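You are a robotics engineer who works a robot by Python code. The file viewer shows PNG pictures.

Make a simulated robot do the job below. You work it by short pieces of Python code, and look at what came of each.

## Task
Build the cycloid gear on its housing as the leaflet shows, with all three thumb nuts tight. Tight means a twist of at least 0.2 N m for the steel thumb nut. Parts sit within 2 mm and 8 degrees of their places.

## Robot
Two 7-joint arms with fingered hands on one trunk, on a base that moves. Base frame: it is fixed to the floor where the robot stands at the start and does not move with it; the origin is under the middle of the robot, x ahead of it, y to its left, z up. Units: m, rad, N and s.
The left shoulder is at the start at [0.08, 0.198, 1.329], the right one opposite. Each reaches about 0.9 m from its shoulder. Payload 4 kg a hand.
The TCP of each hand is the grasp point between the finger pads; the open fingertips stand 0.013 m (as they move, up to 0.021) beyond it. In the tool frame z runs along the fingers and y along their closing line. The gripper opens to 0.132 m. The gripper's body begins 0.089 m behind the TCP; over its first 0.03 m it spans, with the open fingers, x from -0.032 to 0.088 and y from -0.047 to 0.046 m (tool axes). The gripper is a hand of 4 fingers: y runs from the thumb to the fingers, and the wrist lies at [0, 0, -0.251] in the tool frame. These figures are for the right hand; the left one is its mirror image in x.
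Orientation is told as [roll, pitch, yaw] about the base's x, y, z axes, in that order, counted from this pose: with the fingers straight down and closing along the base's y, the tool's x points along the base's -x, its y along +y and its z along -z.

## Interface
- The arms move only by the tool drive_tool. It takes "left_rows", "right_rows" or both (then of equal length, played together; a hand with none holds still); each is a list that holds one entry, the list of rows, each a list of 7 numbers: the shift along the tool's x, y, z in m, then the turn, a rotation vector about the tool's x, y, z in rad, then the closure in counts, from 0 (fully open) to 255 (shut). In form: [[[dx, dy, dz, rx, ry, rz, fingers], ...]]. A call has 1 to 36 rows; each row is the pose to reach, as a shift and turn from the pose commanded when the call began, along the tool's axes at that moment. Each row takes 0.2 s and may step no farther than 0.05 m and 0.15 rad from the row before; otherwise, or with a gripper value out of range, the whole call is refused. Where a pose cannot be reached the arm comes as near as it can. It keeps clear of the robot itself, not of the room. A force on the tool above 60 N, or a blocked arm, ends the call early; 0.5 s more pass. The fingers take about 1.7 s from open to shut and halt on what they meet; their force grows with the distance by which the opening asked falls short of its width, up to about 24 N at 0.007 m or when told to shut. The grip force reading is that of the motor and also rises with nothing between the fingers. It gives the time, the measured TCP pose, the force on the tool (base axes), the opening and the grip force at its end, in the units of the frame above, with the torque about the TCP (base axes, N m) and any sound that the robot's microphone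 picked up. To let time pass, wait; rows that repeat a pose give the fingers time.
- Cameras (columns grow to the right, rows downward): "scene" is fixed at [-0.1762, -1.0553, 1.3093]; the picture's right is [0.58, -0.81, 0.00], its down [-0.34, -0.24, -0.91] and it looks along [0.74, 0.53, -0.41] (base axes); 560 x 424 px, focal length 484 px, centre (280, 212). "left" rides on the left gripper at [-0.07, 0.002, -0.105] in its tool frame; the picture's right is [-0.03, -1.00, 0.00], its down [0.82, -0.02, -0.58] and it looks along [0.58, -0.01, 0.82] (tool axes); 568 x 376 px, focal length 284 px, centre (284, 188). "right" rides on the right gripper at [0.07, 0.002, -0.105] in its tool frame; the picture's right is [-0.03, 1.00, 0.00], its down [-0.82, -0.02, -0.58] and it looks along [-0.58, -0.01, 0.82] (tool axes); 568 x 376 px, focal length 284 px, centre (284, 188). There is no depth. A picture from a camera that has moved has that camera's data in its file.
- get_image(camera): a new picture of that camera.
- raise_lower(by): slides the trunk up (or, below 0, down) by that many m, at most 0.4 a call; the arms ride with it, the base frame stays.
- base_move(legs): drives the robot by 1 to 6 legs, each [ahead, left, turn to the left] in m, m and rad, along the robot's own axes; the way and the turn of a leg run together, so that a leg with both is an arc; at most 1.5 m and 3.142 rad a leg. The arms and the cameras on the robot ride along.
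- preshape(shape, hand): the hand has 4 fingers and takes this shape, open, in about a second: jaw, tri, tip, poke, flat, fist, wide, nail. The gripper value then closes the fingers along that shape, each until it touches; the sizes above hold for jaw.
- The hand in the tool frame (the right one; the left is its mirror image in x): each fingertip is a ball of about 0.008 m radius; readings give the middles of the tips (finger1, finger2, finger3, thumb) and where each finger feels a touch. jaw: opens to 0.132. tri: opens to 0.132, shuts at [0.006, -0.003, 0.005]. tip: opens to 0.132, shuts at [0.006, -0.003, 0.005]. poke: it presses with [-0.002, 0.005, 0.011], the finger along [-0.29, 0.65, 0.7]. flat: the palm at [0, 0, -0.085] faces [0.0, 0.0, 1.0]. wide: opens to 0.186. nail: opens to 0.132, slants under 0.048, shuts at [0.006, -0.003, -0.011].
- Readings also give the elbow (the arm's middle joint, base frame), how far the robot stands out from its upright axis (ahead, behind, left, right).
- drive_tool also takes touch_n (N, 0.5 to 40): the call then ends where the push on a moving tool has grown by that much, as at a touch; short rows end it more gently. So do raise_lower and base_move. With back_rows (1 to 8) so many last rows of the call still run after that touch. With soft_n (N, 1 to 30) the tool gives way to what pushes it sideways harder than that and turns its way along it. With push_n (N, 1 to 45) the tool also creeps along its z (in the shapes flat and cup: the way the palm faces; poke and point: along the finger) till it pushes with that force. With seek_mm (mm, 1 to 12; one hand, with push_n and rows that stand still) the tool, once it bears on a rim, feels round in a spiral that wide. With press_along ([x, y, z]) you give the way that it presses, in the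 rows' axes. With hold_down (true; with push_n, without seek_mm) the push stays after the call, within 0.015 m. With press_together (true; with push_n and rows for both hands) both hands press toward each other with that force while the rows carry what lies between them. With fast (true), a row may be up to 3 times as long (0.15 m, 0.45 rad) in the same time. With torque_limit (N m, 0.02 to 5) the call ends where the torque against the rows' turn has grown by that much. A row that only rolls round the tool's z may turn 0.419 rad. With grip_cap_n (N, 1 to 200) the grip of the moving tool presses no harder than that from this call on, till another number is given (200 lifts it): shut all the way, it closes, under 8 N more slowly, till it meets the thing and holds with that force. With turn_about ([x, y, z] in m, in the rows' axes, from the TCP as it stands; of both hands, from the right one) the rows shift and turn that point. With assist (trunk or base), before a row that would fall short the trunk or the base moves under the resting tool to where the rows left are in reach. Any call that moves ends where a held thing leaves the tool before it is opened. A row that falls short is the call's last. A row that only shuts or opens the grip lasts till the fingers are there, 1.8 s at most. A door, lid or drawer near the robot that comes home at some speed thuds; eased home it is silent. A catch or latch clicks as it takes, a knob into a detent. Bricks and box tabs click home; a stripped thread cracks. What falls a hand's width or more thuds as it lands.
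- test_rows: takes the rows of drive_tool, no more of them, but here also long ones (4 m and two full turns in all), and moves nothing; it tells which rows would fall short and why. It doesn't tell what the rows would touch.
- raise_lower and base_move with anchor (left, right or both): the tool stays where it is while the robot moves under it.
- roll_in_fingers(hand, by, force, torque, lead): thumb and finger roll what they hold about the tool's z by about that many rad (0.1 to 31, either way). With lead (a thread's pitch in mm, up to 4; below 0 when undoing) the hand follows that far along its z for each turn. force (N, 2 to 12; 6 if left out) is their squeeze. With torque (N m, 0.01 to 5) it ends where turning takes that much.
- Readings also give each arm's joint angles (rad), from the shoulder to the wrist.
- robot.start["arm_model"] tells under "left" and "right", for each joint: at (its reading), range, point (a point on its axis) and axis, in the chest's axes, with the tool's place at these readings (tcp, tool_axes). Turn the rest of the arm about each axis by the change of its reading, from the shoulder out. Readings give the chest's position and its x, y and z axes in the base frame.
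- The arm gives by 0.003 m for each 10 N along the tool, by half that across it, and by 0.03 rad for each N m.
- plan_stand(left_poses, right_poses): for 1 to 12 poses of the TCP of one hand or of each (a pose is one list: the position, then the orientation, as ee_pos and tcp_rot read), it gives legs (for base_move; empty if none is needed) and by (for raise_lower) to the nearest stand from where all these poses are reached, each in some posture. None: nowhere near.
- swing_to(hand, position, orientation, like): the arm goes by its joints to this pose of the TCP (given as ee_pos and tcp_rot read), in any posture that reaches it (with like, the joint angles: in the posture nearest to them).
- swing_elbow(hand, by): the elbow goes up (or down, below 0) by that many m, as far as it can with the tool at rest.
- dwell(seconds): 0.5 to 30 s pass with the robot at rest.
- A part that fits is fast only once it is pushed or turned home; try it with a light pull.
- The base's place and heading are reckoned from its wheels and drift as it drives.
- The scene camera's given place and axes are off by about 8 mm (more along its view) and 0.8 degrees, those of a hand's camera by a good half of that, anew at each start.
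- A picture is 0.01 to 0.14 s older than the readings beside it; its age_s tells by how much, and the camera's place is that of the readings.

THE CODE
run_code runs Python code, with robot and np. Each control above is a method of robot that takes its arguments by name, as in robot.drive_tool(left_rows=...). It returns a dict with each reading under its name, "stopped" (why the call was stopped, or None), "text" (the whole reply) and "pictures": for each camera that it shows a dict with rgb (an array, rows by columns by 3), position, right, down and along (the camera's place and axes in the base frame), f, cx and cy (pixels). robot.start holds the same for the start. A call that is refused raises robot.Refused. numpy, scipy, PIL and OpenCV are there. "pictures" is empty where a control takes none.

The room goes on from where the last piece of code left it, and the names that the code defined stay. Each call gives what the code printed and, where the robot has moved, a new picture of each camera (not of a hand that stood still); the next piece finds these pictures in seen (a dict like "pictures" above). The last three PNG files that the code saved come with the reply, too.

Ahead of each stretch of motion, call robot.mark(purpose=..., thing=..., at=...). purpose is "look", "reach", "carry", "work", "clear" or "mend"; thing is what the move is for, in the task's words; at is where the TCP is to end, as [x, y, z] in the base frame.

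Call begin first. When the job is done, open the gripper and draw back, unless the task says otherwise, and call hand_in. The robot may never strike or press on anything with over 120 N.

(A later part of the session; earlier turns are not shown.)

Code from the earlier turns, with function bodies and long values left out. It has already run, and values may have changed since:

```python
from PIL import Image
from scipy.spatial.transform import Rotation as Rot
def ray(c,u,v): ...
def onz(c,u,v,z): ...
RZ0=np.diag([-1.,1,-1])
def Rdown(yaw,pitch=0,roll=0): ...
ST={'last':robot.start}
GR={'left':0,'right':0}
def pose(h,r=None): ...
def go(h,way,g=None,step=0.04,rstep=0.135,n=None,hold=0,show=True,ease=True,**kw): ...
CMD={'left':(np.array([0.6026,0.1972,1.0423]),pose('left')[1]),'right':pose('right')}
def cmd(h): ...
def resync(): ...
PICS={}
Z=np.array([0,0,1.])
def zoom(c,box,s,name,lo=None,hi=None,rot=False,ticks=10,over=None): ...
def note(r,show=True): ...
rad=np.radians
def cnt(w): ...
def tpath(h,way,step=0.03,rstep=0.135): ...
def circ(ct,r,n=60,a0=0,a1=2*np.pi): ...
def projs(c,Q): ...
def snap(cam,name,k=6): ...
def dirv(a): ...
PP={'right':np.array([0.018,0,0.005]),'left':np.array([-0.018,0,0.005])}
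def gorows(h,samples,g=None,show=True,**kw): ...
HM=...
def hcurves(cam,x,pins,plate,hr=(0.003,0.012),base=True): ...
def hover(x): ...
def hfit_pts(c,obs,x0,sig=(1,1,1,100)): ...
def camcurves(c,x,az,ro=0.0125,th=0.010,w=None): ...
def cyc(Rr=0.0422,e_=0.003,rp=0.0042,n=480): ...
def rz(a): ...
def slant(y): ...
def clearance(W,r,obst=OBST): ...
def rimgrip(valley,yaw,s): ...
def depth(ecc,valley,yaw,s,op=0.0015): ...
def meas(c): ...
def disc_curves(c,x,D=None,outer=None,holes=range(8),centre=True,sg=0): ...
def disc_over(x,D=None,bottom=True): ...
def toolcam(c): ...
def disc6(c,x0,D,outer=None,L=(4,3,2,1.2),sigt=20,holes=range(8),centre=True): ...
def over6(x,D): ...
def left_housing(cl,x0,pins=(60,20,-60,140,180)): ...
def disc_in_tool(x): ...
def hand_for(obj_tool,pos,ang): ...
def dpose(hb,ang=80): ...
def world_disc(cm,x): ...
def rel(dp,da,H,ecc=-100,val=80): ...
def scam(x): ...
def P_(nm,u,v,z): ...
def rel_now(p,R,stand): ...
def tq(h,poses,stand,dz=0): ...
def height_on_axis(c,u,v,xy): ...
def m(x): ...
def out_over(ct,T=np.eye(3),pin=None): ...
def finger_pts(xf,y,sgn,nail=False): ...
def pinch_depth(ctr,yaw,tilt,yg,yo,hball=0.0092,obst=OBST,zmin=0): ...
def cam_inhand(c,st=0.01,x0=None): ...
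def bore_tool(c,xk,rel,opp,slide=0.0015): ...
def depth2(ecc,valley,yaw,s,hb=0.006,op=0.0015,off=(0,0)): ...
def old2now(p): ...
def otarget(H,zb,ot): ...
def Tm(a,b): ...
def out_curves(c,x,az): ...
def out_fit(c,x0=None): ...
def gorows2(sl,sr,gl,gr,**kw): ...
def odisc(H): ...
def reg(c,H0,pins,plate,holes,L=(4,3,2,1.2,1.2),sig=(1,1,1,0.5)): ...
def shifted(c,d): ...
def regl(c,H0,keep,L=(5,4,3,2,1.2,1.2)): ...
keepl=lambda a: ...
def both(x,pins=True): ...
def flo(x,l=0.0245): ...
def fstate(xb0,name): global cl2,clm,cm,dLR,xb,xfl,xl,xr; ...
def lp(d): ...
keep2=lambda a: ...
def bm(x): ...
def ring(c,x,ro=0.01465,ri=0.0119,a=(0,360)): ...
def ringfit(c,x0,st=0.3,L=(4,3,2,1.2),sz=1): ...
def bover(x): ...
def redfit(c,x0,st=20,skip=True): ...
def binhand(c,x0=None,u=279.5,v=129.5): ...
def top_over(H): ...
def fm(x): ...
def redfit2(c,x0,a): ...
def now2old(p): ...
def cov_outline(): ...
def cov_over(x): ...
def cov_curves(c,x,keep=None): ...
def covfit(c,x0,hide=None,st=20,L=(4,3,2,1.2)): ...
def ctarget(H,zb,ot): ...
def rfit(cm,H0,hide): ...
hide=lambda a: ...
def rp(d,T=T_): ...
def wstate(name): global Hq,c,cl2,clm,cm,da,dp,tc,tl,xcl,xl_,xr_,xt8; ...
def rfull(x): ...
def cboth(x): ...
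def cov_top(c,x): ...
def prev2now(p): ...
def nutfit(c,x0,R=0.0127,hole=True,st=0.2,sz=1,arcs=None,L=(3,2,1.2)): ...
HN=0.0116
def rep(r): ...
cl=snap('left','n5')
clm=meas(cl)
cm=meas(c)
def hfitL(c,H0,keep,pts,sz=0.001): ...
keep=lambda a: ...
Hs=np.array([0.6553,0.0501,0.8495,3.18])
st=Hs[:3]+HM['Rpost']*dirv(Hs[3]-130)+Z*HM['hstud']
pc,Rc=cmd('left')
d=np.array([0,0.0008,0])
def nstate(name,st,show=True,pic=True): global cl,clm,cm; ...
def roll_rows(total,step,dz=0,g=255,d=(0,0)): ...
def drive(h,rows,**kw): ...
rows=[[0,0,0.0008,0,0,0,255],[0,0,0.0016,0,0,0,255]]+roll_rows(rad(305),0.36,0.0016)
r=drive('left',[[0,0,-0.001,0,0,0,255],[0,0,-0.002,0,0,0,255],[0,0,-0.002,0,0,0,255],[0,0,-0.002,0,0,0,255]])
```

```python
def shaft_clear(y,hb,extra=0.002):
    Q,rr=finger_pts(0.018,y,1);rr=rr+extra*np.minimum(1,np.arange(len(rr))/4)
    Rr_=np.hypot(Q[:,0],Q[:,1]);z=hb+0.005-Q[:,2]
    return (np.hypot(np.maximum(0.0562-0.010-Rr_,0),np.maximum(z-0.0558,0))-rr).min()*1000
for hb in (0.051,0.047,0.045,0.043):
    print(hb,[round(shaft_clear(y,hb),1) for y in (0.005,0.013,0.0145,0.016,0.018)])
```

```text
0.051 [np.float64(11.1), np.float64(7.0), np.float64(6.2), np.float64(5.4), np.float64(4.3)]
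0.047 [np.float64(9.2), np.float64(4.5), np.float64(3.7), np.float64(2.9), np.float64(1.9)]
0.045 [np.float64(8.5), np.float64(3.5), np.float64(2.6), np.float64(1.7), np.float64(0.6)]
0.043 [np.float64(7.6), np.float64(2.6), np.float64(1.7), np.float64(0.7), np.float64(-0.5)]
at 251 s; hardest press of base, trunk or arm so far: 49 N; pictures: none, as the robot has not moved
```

```python
def cycle_rows(total,dz,lift=0.003,go_=0.016,dxy=(0,0),back=None):
    """open, wind back, sink by dz, close, turn clockwise; dxy in the tool's present axes"""
    g=cnt(go_);back=total if back is None else back;x,y=dxy
    rows=[[0,0,0,0,0,0,g],[x,y,-lift,0,0,-0.145,g]]
    n=int(np.ceil((back-0.29)/0.415))
    rows+=[[x,y,-lift,0,0,-0.145-(back-0.29)*(k+1)/n,g] for k in range(n)]
    rows+=[[x,y,dz,0,0,-back,g],[x,y,dz,0,0,-back,255],[x,y,dz+0.0005,0,0,-back+0.145,255]]
    n=int(np.ceil((total-0.33)/0.39))
    rows+=[[x,y,dz+0.0005,0,0,-back+0.145+(total-0.33)*(k+1)/n,255] for k in range(n)]+[[x,y,dz+0.0005,0,0,total-back,255]]
    return [[float(v) for v in q] for q in rows]
rows=cycle_rows(rad(305),0.002)
print(len(rows),robot.test_rows(left_rows=[rows])['text'].split('\n')[0])
r=drive('left',rows,torque_limit=0.18)
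nstate('n9',st)
```

```text
32 every row is in reach
t 259.6 None [0.6222, 0.0057, 0.9029] [  0.    0.1 -24.9] F [0.2, 1.6, 1.1] None T [-0.01, -0.01, 0.04] w 0.0002 9.3
   ['left_joint angles: [-0.346, -0.709, 1.456, 1.066, 2.309, 2.286, -2.365]', "left joints allow a turn about the tool's z of: [0.698, -5.76]"]
   nut in hand [-1.08 -1.46 -4.84] [ 0.4 -0.8] (0.25676421746110983, 34)
   stud - nut bottom [1.02 0.28 4.74]
at 260 s; hardest press of base, trunk or arm so far: 49 N; pictures: scene, a.png, b.png
```

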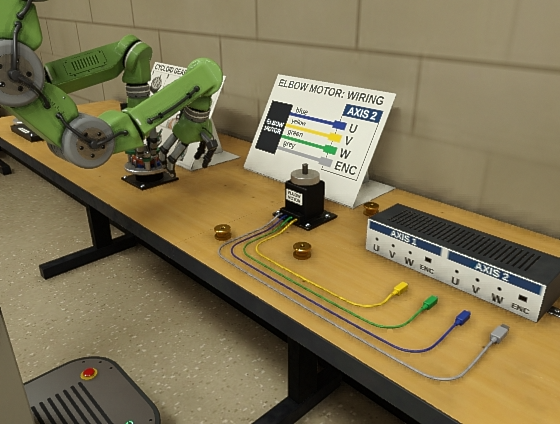

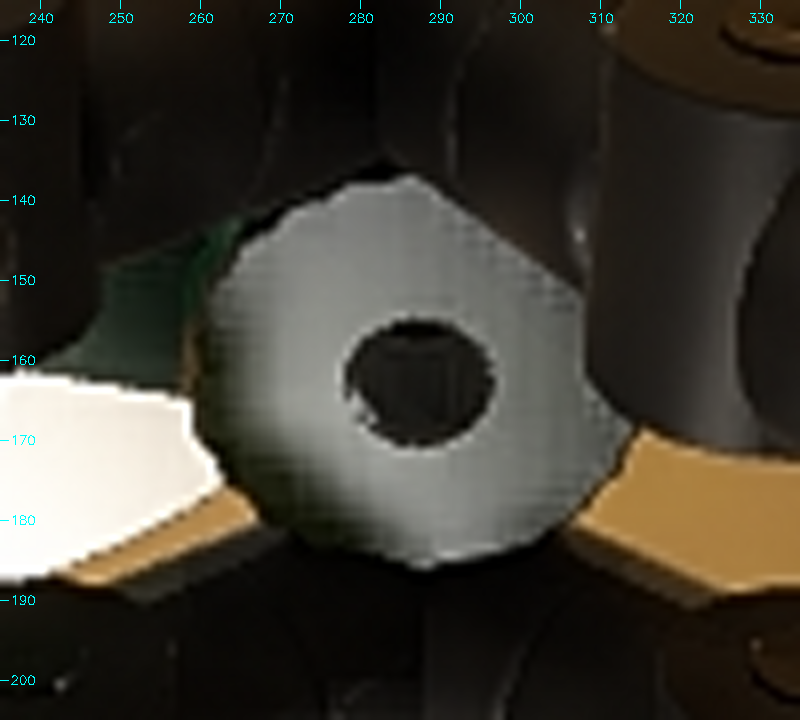

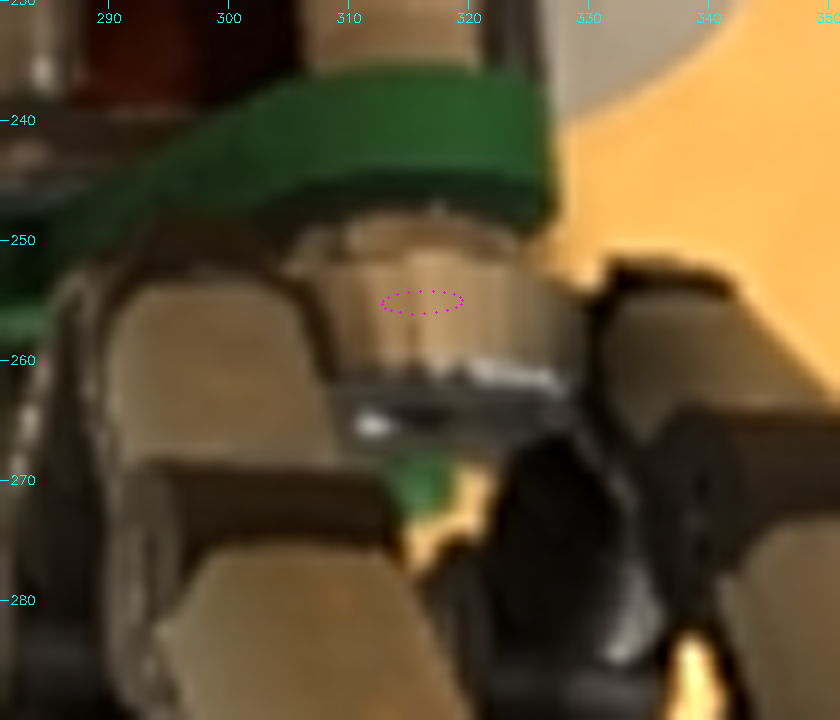

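```python
def rowR(name,st):
    cm_=meas(snap('right',name));q=projs(cm_,st[None])[0].astype(int);return cm_,q
strip=[zoom(PICS['n9r'],(298,232,338,276),9,None,lo=0,hi=200)]
for k in range(2):
    r=drive('left',cycle_rows(rad(305),0.00035),torque_limit=0.12)
    L=ST['last'];print(L['time'],L['stopped'],L['left_ee_pos'],np.round(np.degrees(L['left_tcp_rot']),1),L['left_force'],L['left_ft_torque'],[l for l in L['text'].split('\n') if 'sound' in l or 'lean' in l])
    c_=snap('right','n10r%d'%k);strip.append(zoom(c_,(298,232,338,276),9,None,lo=0,hi=200))
    if r['stopped']: break
Image.fromarray(np.hstack(strip)).save('c.png')
```

```text
267.9 None [0.6224, 0.0056, 0.902] [  0.1   0.  -25. ] [1.7, -0.7, -0.8] [0.01, -0.01, 0.02] []
276.3 None [0.622, 0.0061, 0.9018] [ -0.1  -0.1 -25.2] [1.7, -0.5, 0.1] [-0.01, 0.01, 0.05] []
at 276 s; hardest press of base, trunk or arm so far: 49 N; pictures: scene, c.png
```

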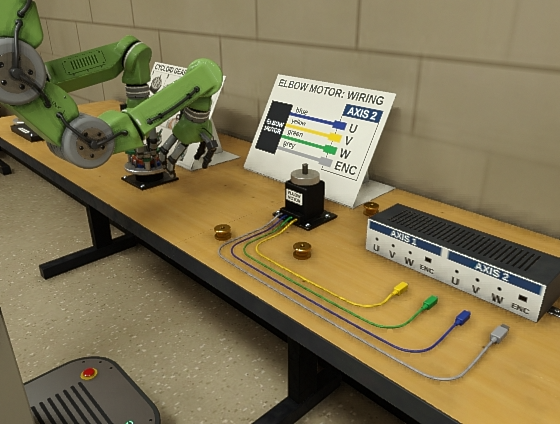

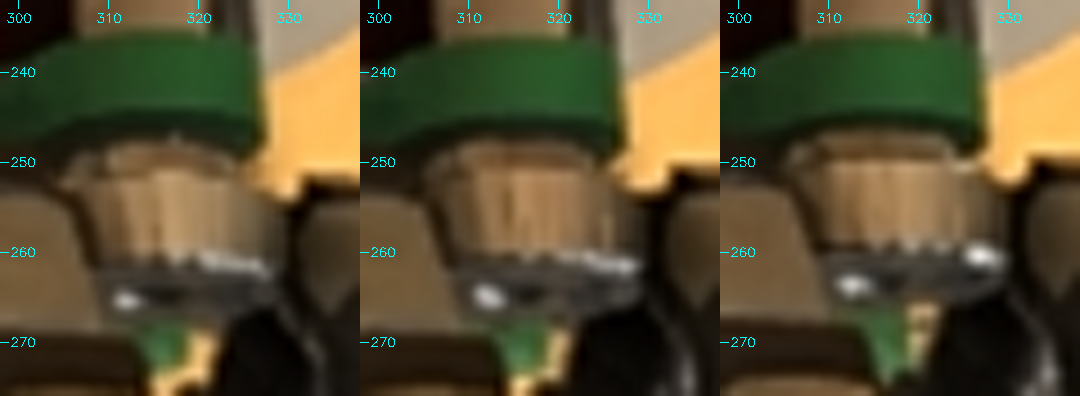

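```python
def short(L): print(L['time'],L['stopped'] and L['stopped'][:90],L['left_ee_pos'],np.round(np.degrees(L['left_tcp_rot']),1),L['left_force'],L['left_ft_torque'],L['left_grip_force'],[l for l in L['text'].split('\n') if 'sound' in l or 'lean' in l or 'touch' in l])
strip=strip[-1:]
for k in range(2):
    r=drive('left',cycle_rows(rad(305),0.00035),torque_limit=0.12);short(ST['last'])
    c_=snap('right','n11r%d'%k);strip.append(zoom(c_,(298,232,338,276),9,None,lo=0,hi=200))
    if r['stopped'] or ST['last']['left_ft_torque'][2]>0.085: break
Image.fromarray(np.hstack(strip)).save('c.png')
```

```text
284.6 None [0.623, 0.0056, 0.9001] [ -0.1   0.1 -25.2] [0.7, -1.7, 0.8] [-0.03, 0.03, 0.0] 8.3 []
292.9 None [0.623, 0.006, 0.8998] [  0.1   0.1 -25.2] [0.5, 0.9, 1.5] [-0.02, 0.01, 0.05] 11.6 []
at 293 s; hardest press of base, trunk or arm so far: 49 N; pictures: scene, c.png
```

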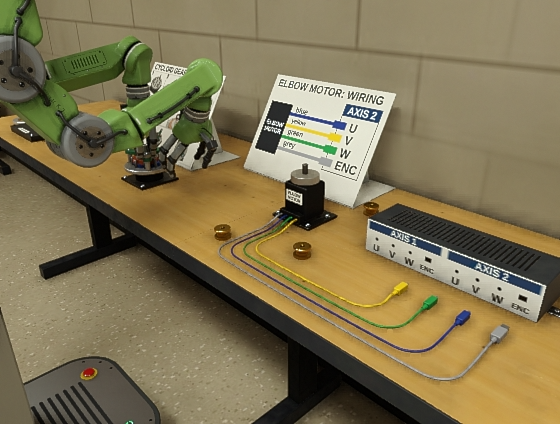

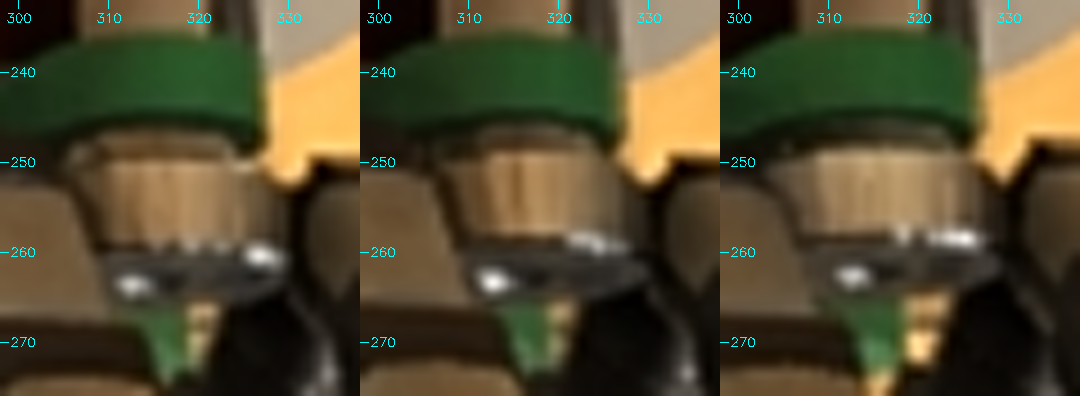

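```python
strip=strip[-1:]
r=drive('left',cycle_rows(rad(305),0.0003),torque_limit=0.09);short(ST['last'])
c_=snap('right','n12r');strip.append(zoom(c_,(298,232,338,276),9,None,lo=0,hi=200))
Image.fromarray(np.hstack(strip)).save('c.png')
cl=snap('left','n12');zoom(cl,(235,115,335,205),8,'a.png')
```

```text
301.2 stopped in row 31 (left hand): the torque grew by the amount asked; the commanded pose is  [0.614, 0.0086, 0.9] [ 1.   0.5 38.3] [-11.7, 6.8, 8.5] [0.23, 0.1, 0.34] 12.5 ['left_touch: [[-0.0204, 0.0086, 0.0116], -, -, -]']
at 308 s; hardest press of base, trunk or arm so far: 49 N; pictures: scene, left, c.png, a.png
```

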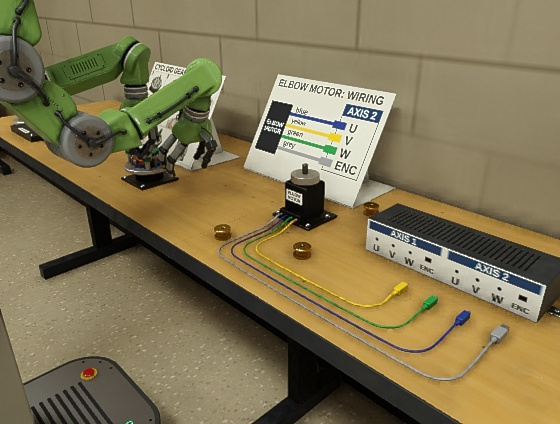

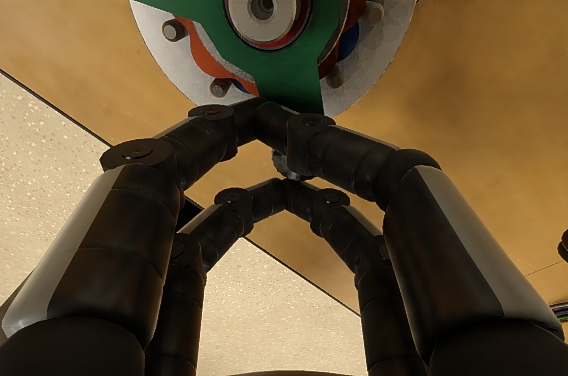

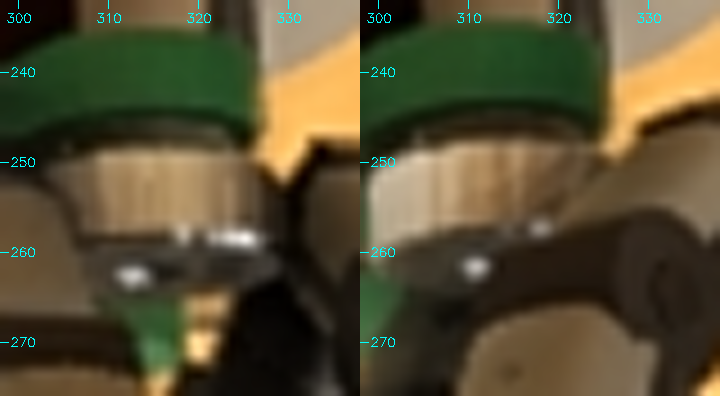

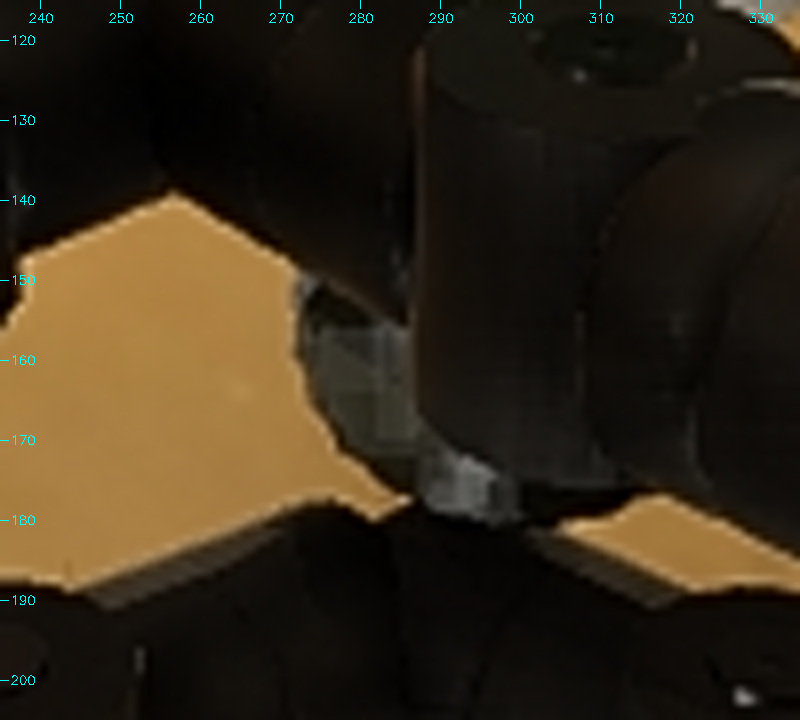

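```python
print(r['text'][:900])
robot.mark(purpose='mend',thing='steel thumb nut',at=list(st+Z*0.025))
g=cnt(0.03)
r=drive('left',[[0,0,-0.002,0,0,-0.04,g],[0,0,-0.007,0,0,-0.06,g],[0,0,-0.014,0,0,-0.06,g]]);short(ST['last'])
cl=snap('left','n13');clm=meas(cl);c_=snap('right','n13r');cm=meas(c_)
zoom(cm,(280,225,350,290),15,'b.png',lo=0,hi=200)
zoom(clm,(170,0,400,230),4.6,'a.png',over=[(projs(clm,np.vstack([hover(Hs),cov_over(np.r_[Hs[:3]+Z*0.0334,Hs[3]-130,0,0])])),(255,0,255))])
```

```text
time: 301.2
left_ee_pos: [0.614, 0.0086, 0.9]
left_tcp_rot: [0.017, 0.009, 0.668]
left_force: [-11.7, 6.8, 8.5]
left_ft_torque: [0.23, 0.1, 0.34]
left_width: 0.0002
left_grip_force: 12.5
left_shape: jaw
left_fingertips: [[-0.0179, 0.0106, 0.0083], [0.0175, 0.0034, 0.0033], [0.017, -0.0034, 0.0047], [-0.0187, 0.0057, 0.0002]]
left_touch: [[-0.0204, 0.0086, 0.0116], -, -, -]
left_joint angles: [-0.349, -0.646, 1.302, 1.189, 2.253, 2.372, -1.316]
left_elbow: [0.3481, 0.1471, 1.1033]
right_ee_pos: [0.629, -0.1485, 0.8984]
right_tcp_rot: [-0.002, -0.441, 1.453]
right_force: [0.7, 0.1, -0.4]
right_ft_torque: [0.02, 0.03, 0.0]
right_width: 0.078
right_grip_force: 0.1
right_shape: jaw
right_fingertips: [[0.0176, 0.0481, 0.0057], [-0.0179, 0.0477, 0.0049], [-0.0181, -0.0473, 0.0047], [0.019, -0.0479, 0.0046]]
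right_joint angles: [-0.063, -0.354, 0.787, 1.491, 2.712, 2.374, -0.688]
right_elbow: [0
310.2 None [0.6188, 0.0072, 0.9138] [ 0.3  0.2 41.2] [-0.5, 0.3, 0.1] [-0.02, -0.01, -0.01] 0.0 []
at 310 s; hardest press of base, trunk or arm so far: 49 N; pictures: scene, left, b.png, a.png
```

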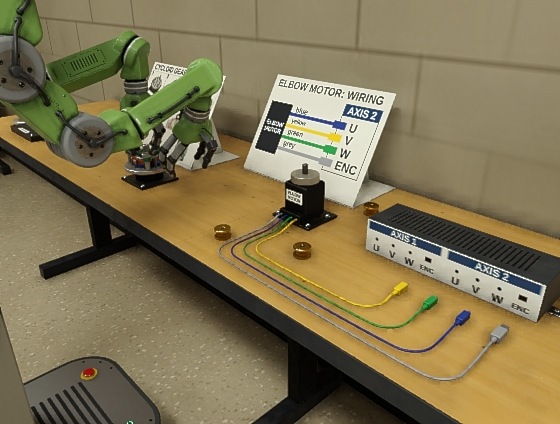

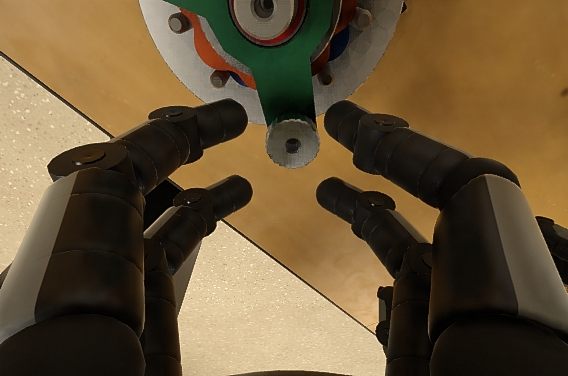

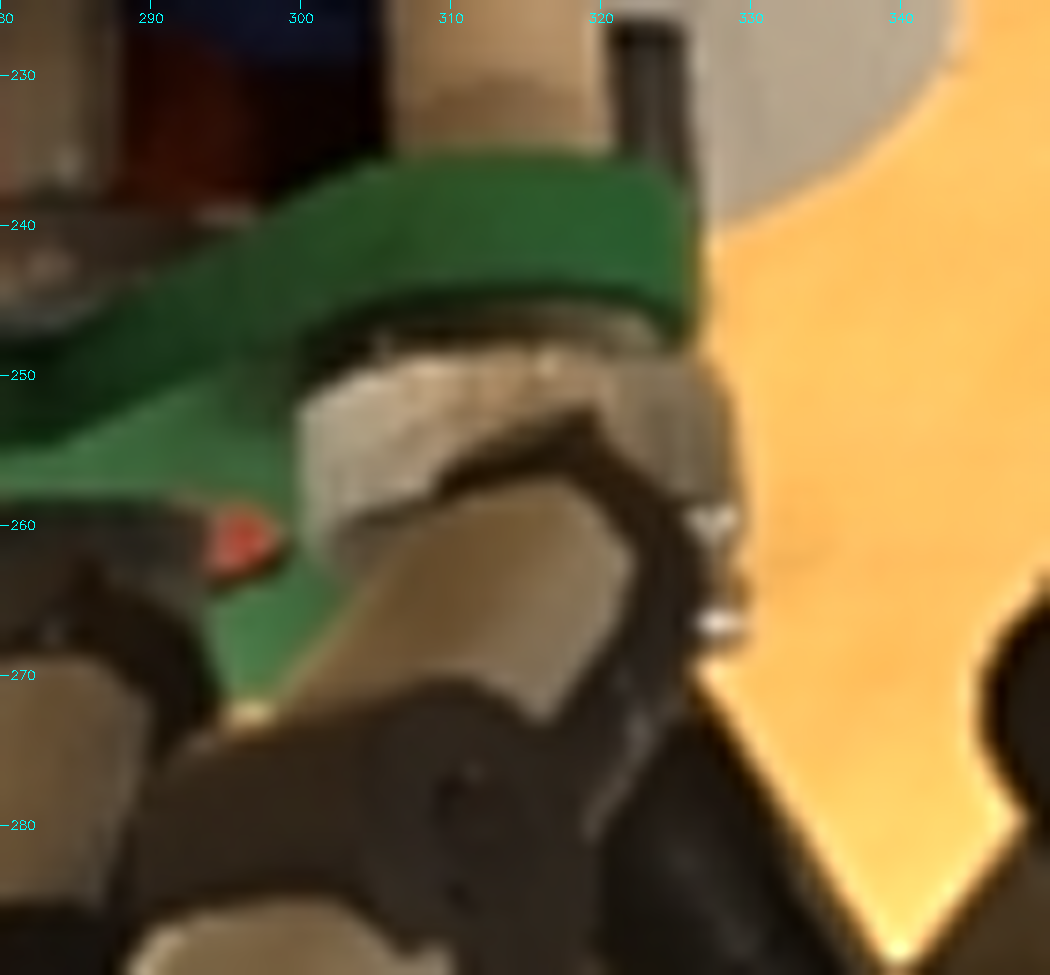

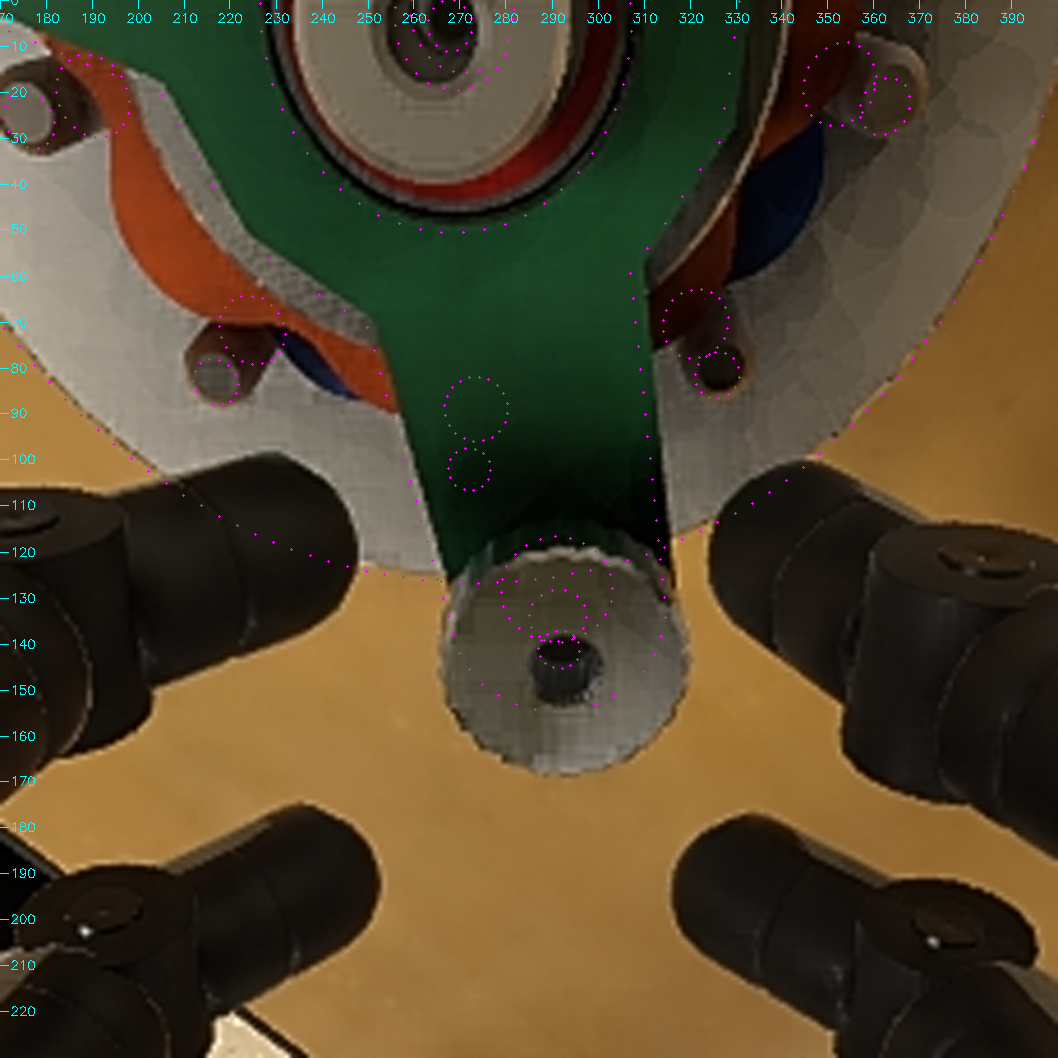

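```python
obs=[('pin',180,217,82),('pin',140,176,25),('pin',-100,326,81),('pin',-60,362.5,20.5)]
xp=hfit_pts(clm,obs,Hs,sig=(1,1,1,1));print(xp);H13=xp[0]
s13=H13[:3]+HM['Rpost']*dirv(H13[3]-130)
xn=nutfit(clm,np.r_[onz(clm,292.7,146,0.896),0,0],sz=0.003);print(xn,(xn[0][:3]-s13)*1000)
o_,d_=ray(clm,292.7,146);t_=((s13-o_)[:2]@d_[:2])/(d_[:2]@d_[:2]);print('top by ray',(o_+t_*d_-s13)*1000)
# heights in the right camera, taken against the cover's lower edge
def rowprof(c,c0=311,c1=319):
    a=c['rgb'][228:270,c0:c1].astype(float).mean(1);return a
import matplotlib;matplotlib.use('Agg')
```

```text
(array([0.6557, 0.0506, 0.8497, 3.4228]), array([-0.2,  0.1, -0.1,  0. ,  0.2, -0.9,  0.1,  0.6]))
(array([ 0.6225,  0.0052,  0.8976,  0.0066, -0.001 ]), 0.25362652121497553, 47) [ 0.2642 -0.2664 47.8932]
top by ray [ 0.1873 -0.1819 48.0308]
Traceback (most recent call last):
  File "code183", line 10, in <module>
    import matplotlib;matplotlib.use('Agg')
    ^^^^^^^^^^^^^^^^^
ModuleNotFoundError: No module named 'matplotlib'
at 310 s; hardest press of base, trunk or arm so far: 49 N; pictures: none, as the robot has not moved
```

```python
def edges_rows(c,c0=311,c1=318):
    a=c['rgb'][228:270,c0:c1].astype(float).mean(1);t=np.arange(0,41,0.05)
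    from scipy.interpolate import CubicSpline
    A=CubicSpline(np.arange(42),a)(t);rr=228.5+t;red=A[:,0];g=np.gradient(red)
    k=(rr>232)&(rr<238);e0=rr[k][g[k].argmin()]
    k=(rr>246.5)&(rr<254);e1=rr[k][g[k].argmax()]
    k=(rr>255)&(rr<264);e2=rr[k][np.gradient(A[:,0]-A[:,2])[k].argmin()]
    return e0,e1-e0,e2-e0
for n in ('n7r','n8r','n9r','n10r0','n10r1','n11r0','n11r1','n12r','n13r'): print(n,np.round(edges_rows(PICS[n]),2))
```

```text
n7r [235.15  13.7   25.95]
n8r [235.65  13.35  25.7 ]
n9r [235.2   12.6   25.45]
n10r0 [236.05  11.75  24.1 ]
n10r1 [235.55  14.4   23.4 ]
n11r0 [235.65  13.3   22.75]
n11r1 [235.1  13.6  22.7]
n12r [234.2  13.5  22.5]
n13r [235.05  13.2   20.  ]
at 310 s; hardest press of base, trunk or arm so far: 49 N; pictures: none, as the robot has not moved
```

```python
nt=np.array([0.6224,0.0053,0.8977])
def pinch_pose(nt,yaw,dz): 
    R=Rdown(rad(yaw));return np.array(nt)+Z*dz-R@PP['left'],R
robot.mark(purpose='reach',thing='steel thumb nut',at=list(pinch_pose(nt,95,-0.003)[0]))
way=[pinch_pose(nt,90,0.011),pinch_pose(nt,95,0.004),pinch_pose(nt,95,-0.003)]
print(tpath('left',way))
r=go('left',way,g=cnt(0.035),step=0.01,rstep=0.14,hold=1,show=False);short(ST['last'])
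cl=snap('left','n14');clm=meas(cl)
xn=nutfit(clm,np.r_[nt,0,0],sz=0.001,L=(5,3,2,1.2));p,R=pose('left');print(xn,np.round(R.T@(xn[0][:3]-p)*1000,2))
zoom(clm,(220,70,350,180),8,'a.png',over=[(projs(clm,circ(xn[0][:3],0.0127,50)),(0,255,0))])
```

```text
(9, 'every row is in reach')
312.5 None [0.6285, -0.0157, 0.8984] [-0.4  0.3 94.8] [0.0, 0.1, -0.7] [0.04, -0.01, -0.04] 0.0 []
(array([ 0.6218,  0.0025,  0.8943,  0.0029, -0.0025]), 0.3003909279976993, 47) [-18.72   5.17   3.91]
at 313 s; hardest press of base, trunk or arm so far: 49 N; pictures: scene, left, a.png
```

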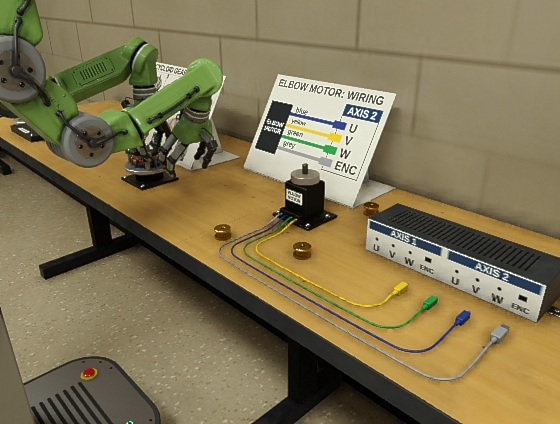

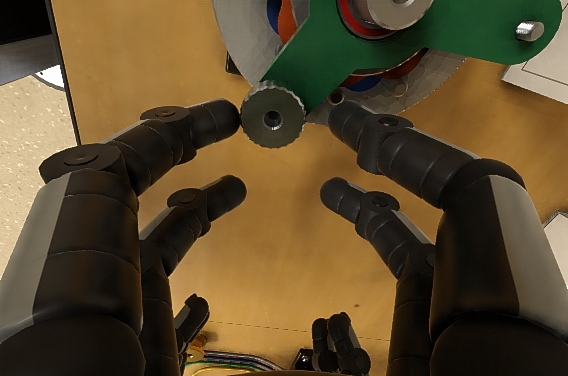

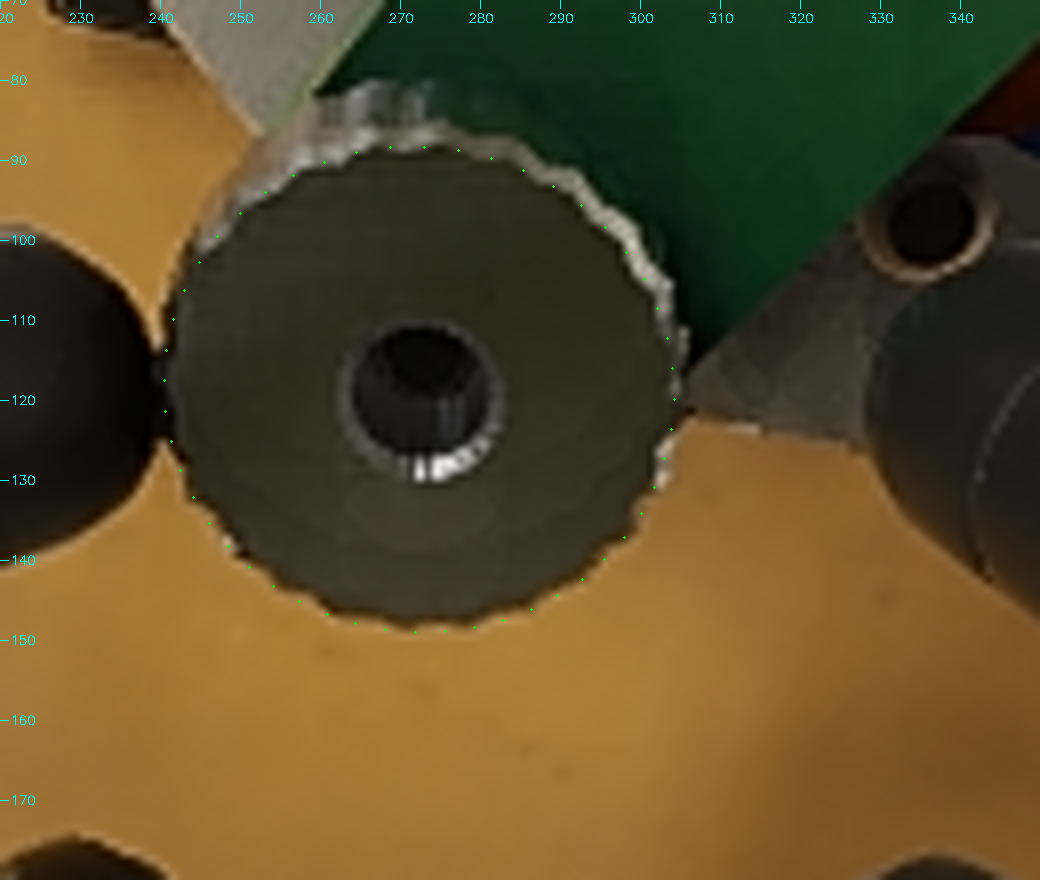

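```python
resync()
q=onz(clm,272.6,120.3,0.8977);p,R=pose('left');t=R.T@(q-p);print(q,t*1000)
d=t-np.array([-0.018,0,0.002]);print(d*1000)
r=drive('left',[[d[0]*0.6,d[1]*0.6,d[2],0,0,0,cnt(0.035)],[d[0],d[1],d[2],0,0,0,cnt(0.035)]]);short(ST['last'])
cl=snap('left','n15');clm=meas(cl)
zoom(clm,(220,70,350,180),8,'a.png',over=[(projs(clm,circ(q,0.0127,50)),(0,255,0))])
```

```text
[0.6218 0.004  0.8977] [-20.2082   4.9802   0.5439]
[-2.2082  4.9802 -1.4561]
313.2 None [0.622, -0.0127, 0.9] [-0.5  0.3 94.8] [-0.3, 0.9, 0.6] [-0.02, 0.03, 0.03] 0.0 []
at 313 s; hardest press of base, trunk or arm so far: 49 N; pictures: scene, left, a.png
```

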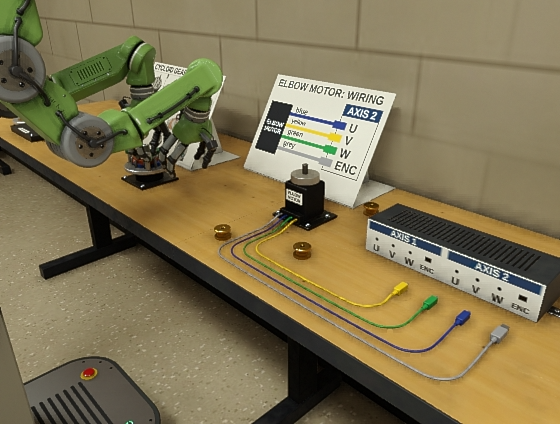

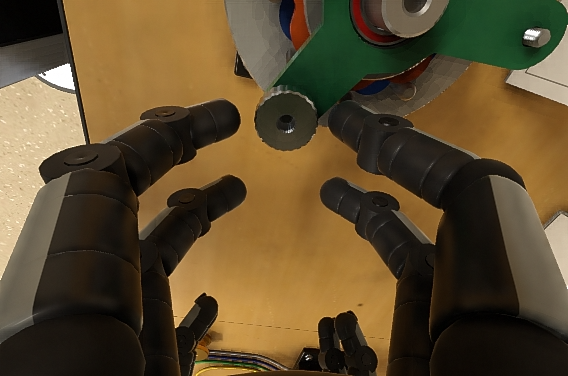

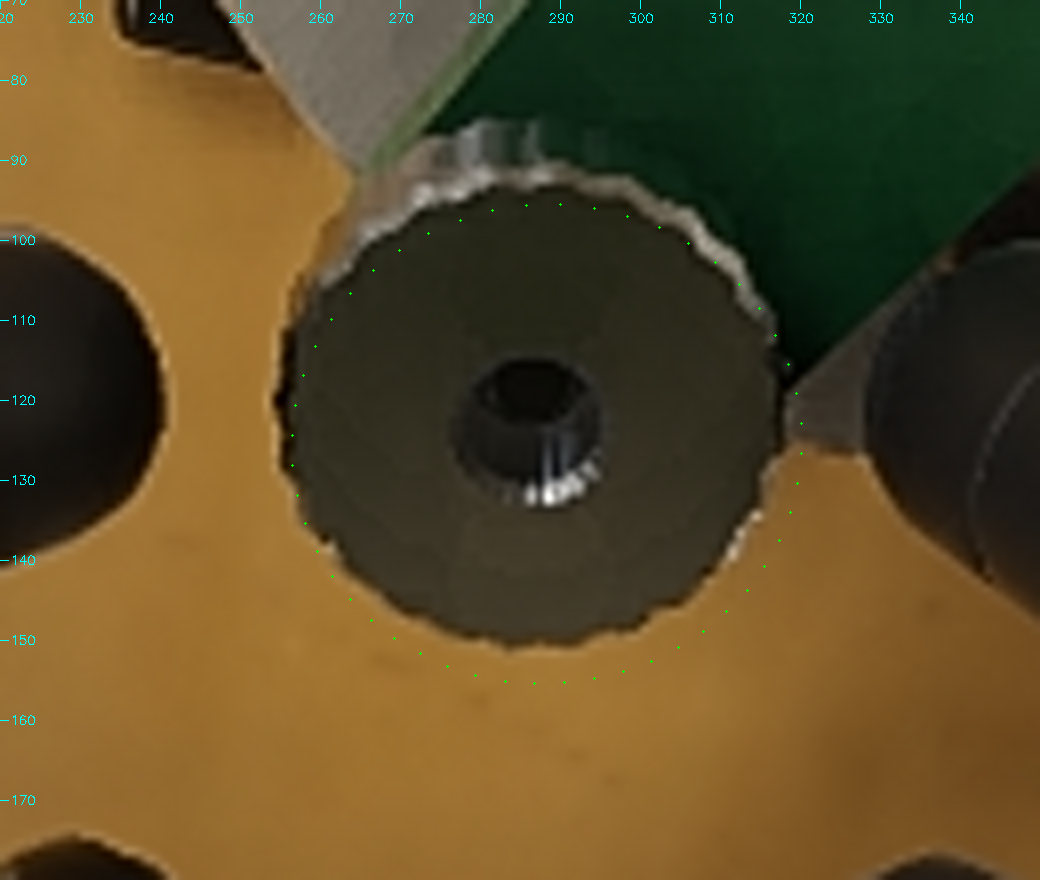

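```python
import inspect
print(ST['last']['text'])
print(cmd('left')[0],pose('left')[0],GR)
cl=snap('left','n1_pre');clm=meas(cl)
Image.fromarray(cl['rgb']).resize((1136,752),Image.BICUBIC).save('a.png')
cr=snap('right','n1_prer');Image.fromarray(cr['rgb']).resize((1136,752),Image.BICUBIC).save('b.png')
cs=snap('scene','n1_pres');Image.fromarray(cs['rgb']).resize((1120,848),Image.BICUBIC).save('c.png')
```

```text
time: 313.2
left_ee_pos: [0.622, -0.0127, 0.9]
left_tcp_rot: [-0.009, 0.006, 1.655]
left_force: [-0.3, 0.9, 0.6]
left_ft_torque: [-0.02, 0.03, 0.03]
left_width: 0.0354
left_grip_force: 0.0
left_shape: jaw
left_fingertips: [[-0.0178, 0.0255, 0.0054], [0.0178, 0.0261, 0.0063], [0.0178, -0.0248, 0.0053], [-0.0188, -0.025, 0.0052]]
left_joint angles: [-0.394, -0.487, 1.073, 1.339, 2.18, 2.47, -0.356]
left_elbow: [0.36, 0.1352, 1.077]
right_ee_pos: [0.6286, -0.1488, 0.8984]
right_tcp_rot: [-0.002, -0.441, 1.453]
right_force: [-0.4, -0.3, 0.5]
right_ft_torque: [-0.01, 0.03, -0.01]
right_width: 0.078
right_grip_force: 0.0
right_shape: jaw
right_fingertips: [[0.0176, 0.0481, 0.0057], [-0.0179, 0.0477, 0.0049], [-0.0181, -0.0473, 0.0047], [0.019, -0.0479, 0.0046]]
right_joint angles: [-0.063, -0.356, 0.787, 1.492, 2.712, 2.374, -0.689]
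right_elbow: [0.3171, -0.2343, 1.0538]
left joints allow a turn about the tool's z of: [2.793, -3.665]
trunk travel left (down, up): [-0.759, 0.081]
robot x, y, heading: [0.2165, -0.0257, -0.126]
stands out: [0.498, 0.275, 0.3, 0.275]
chest position: [0.2186, -0.0266, 1.3489]
chest axes: [[0.9918, -0.1275, -0.0012], [0.1275, 0.9918, 0.0001], [0.0012, -0.0003, 1.0]]
hardest press of base, trunk or arm so far: 49 N
[ 0.6233 -0.0139  0.8998] [ 0.622  -0.0127  0.9   ] {'left': 187.38636363636363, 'right': 100.45454545454545}
at 313 s; hardest press of base, trunk or arm so far: 49 N; pictures: a.png, b.png, c.png
```

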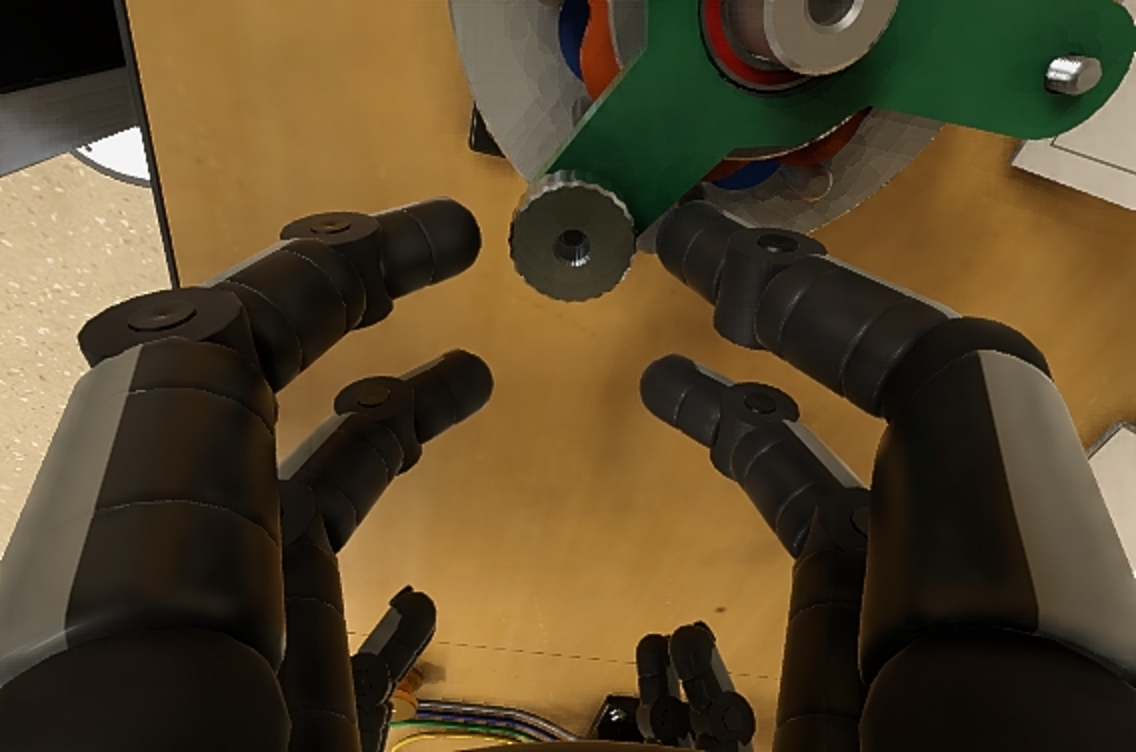

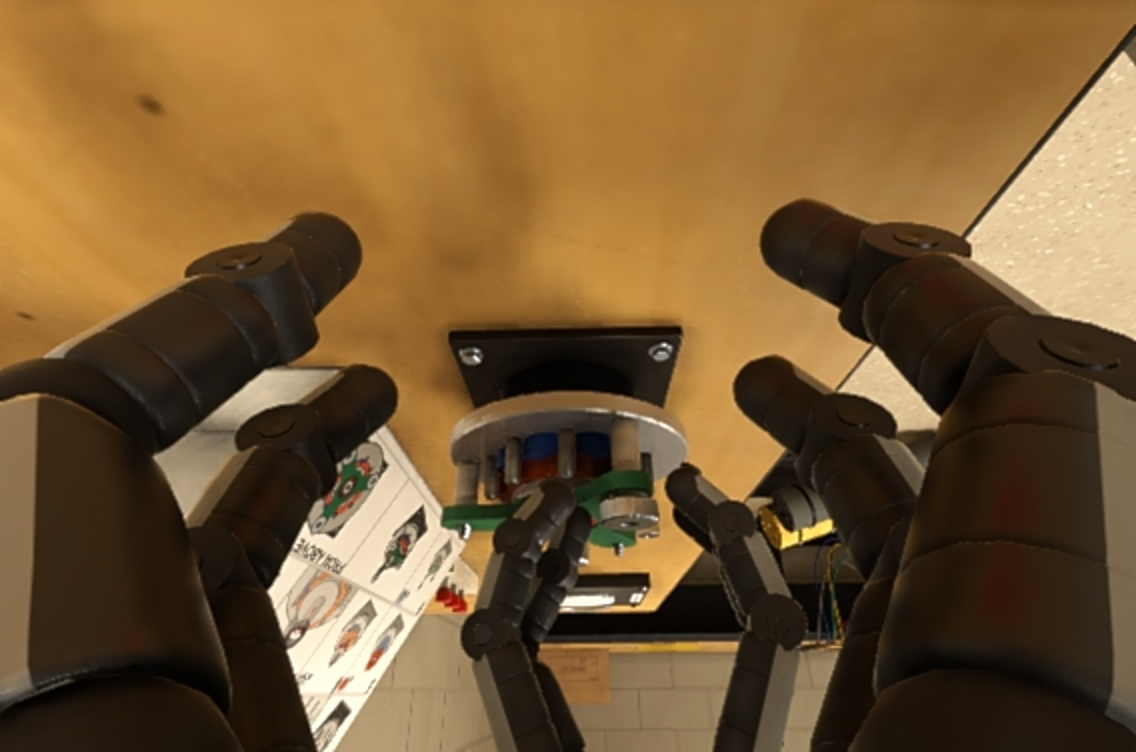

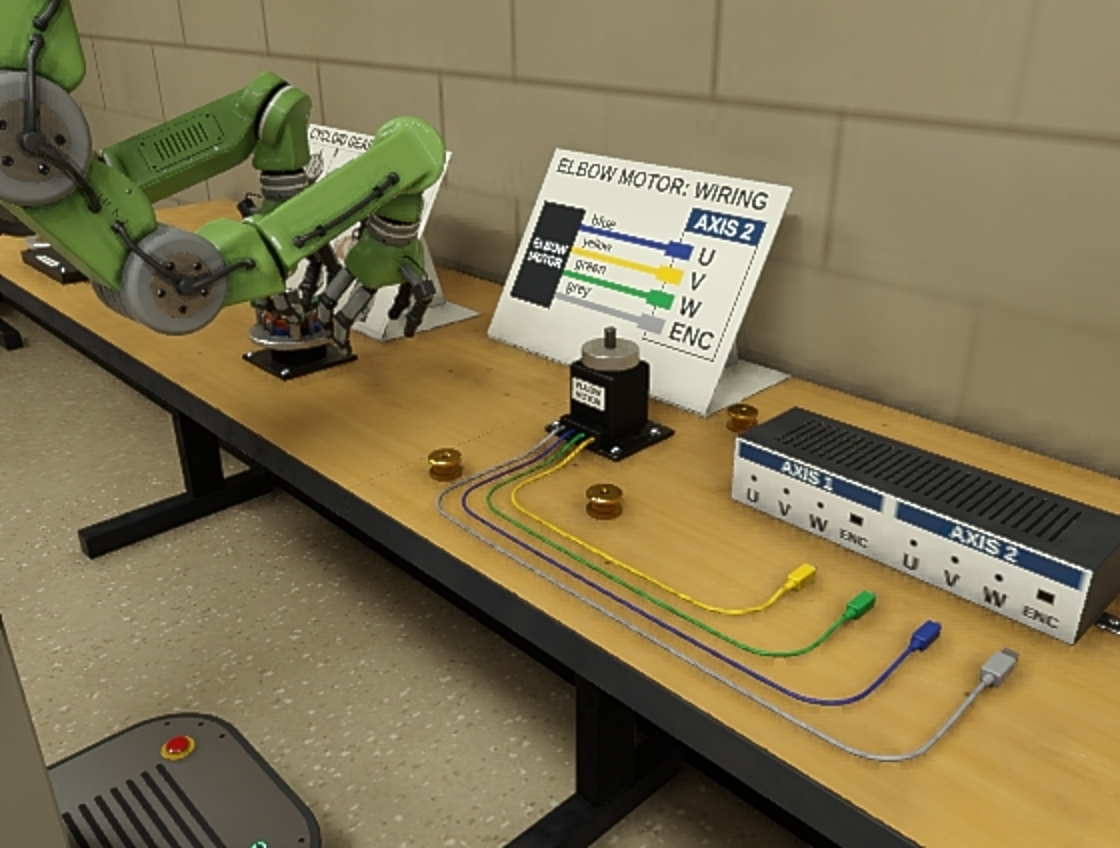

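```python
robot.mark(purpose='work',thing='thumb nut 1 (tighten)',at=[0.622,-0.0127,0.900])
g=cnt(0.004)
r=drive('left',[[0,0,0,0,0,0,g],[0,0,0,0,0,0,g],[0,0,0,0,0,0,g]],grip_cap_n=200)
print(r['text'])
cl=snap('left','n1_pinch');clm=meas(cl)
zoom(cl,(200,60,370,230),6,'a.png')
cr=snap('right','n1_pinchr');zoom(cr,(260,215,370,300),9,'b.png')
```

```text
time: 314.8
left_ee_pos: [0.6234, -0.0135, 0.8998]
left_tcp_rot: [-0.007, 0.006, 1.655]
left_force: [0.2, 0.1, 0.4]
left_mean force: [0.15, 0.09, 0.14]
left_ft_torque: [-0.02, -0.01, 0.05]
left_width: 0.0174
left_grip_force: 24.1
left_shape: jaw
left_fingertips: [[-0.0183, 0.0173, 0.003], [0.0175, 0.0039, 0.0016], [0.0177, -0.0046, 0.0011], [-0.0188, -0.0187, 0.0054]]
left_touch: [[-0.0202, 0.012, 0.0041], -, -, [-0.0182, -0.0122, 0.0051]]
left_joint angles: [-0.394, -0.487, 1.072, 1.339, 2.182, 2.468, -0.354]
left_elbow: [0.36, 0.1352, 1.077]
right_ee_pos: [0.6288, -0.149, 0.8982]
right_tcp_rot: [0.0, -0.441, 1.453]
right_force: [-0.7, 0.5, -1.0]
right_mean force: [-0.04, 0.09, -0.07]
right_ft_torque: [-0.03, 0.01, 0.01]
right_width: 0.078
right_grip_force: 0.1
right_shape: jaw
right_fingertips: [[0.0176, 0.0481, 0.0057], [-0.0179, 0.0477, 0.0049], [-0.0181, -0.0473, 0.0047], [0.019, -0.0479, 0.0046]]
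right_joint angles: [-0.063, -0.356, 0.787, 1.492, 2.71, 2.374, -0.689]
right_elbow: [0.3171, -0.2343, 1.0538]
left joints allow a turn about the tool's z of: [2.793, -3.665]
trunk travel left (down, up): [-0.759, 0.081]
robot x, y, heading: [0.2165, -0.0257, -0.126]
stands out: [0.498, 0.275, 0.3, 0.275]
chest position: [0.219, -0.0268, 1.3488]
chest axes: [[0.9918, -0.1275, -0.0015], [0.1275, 0.9918, 0.0002], [0.0015, -0.0004, 1.0]]
hardest press of base, trunk or arm so far: 49 N
at 315 s; hardest press of base, trunk or arm so far: 49 N; pictures: scene, left, a.png, b.png
```

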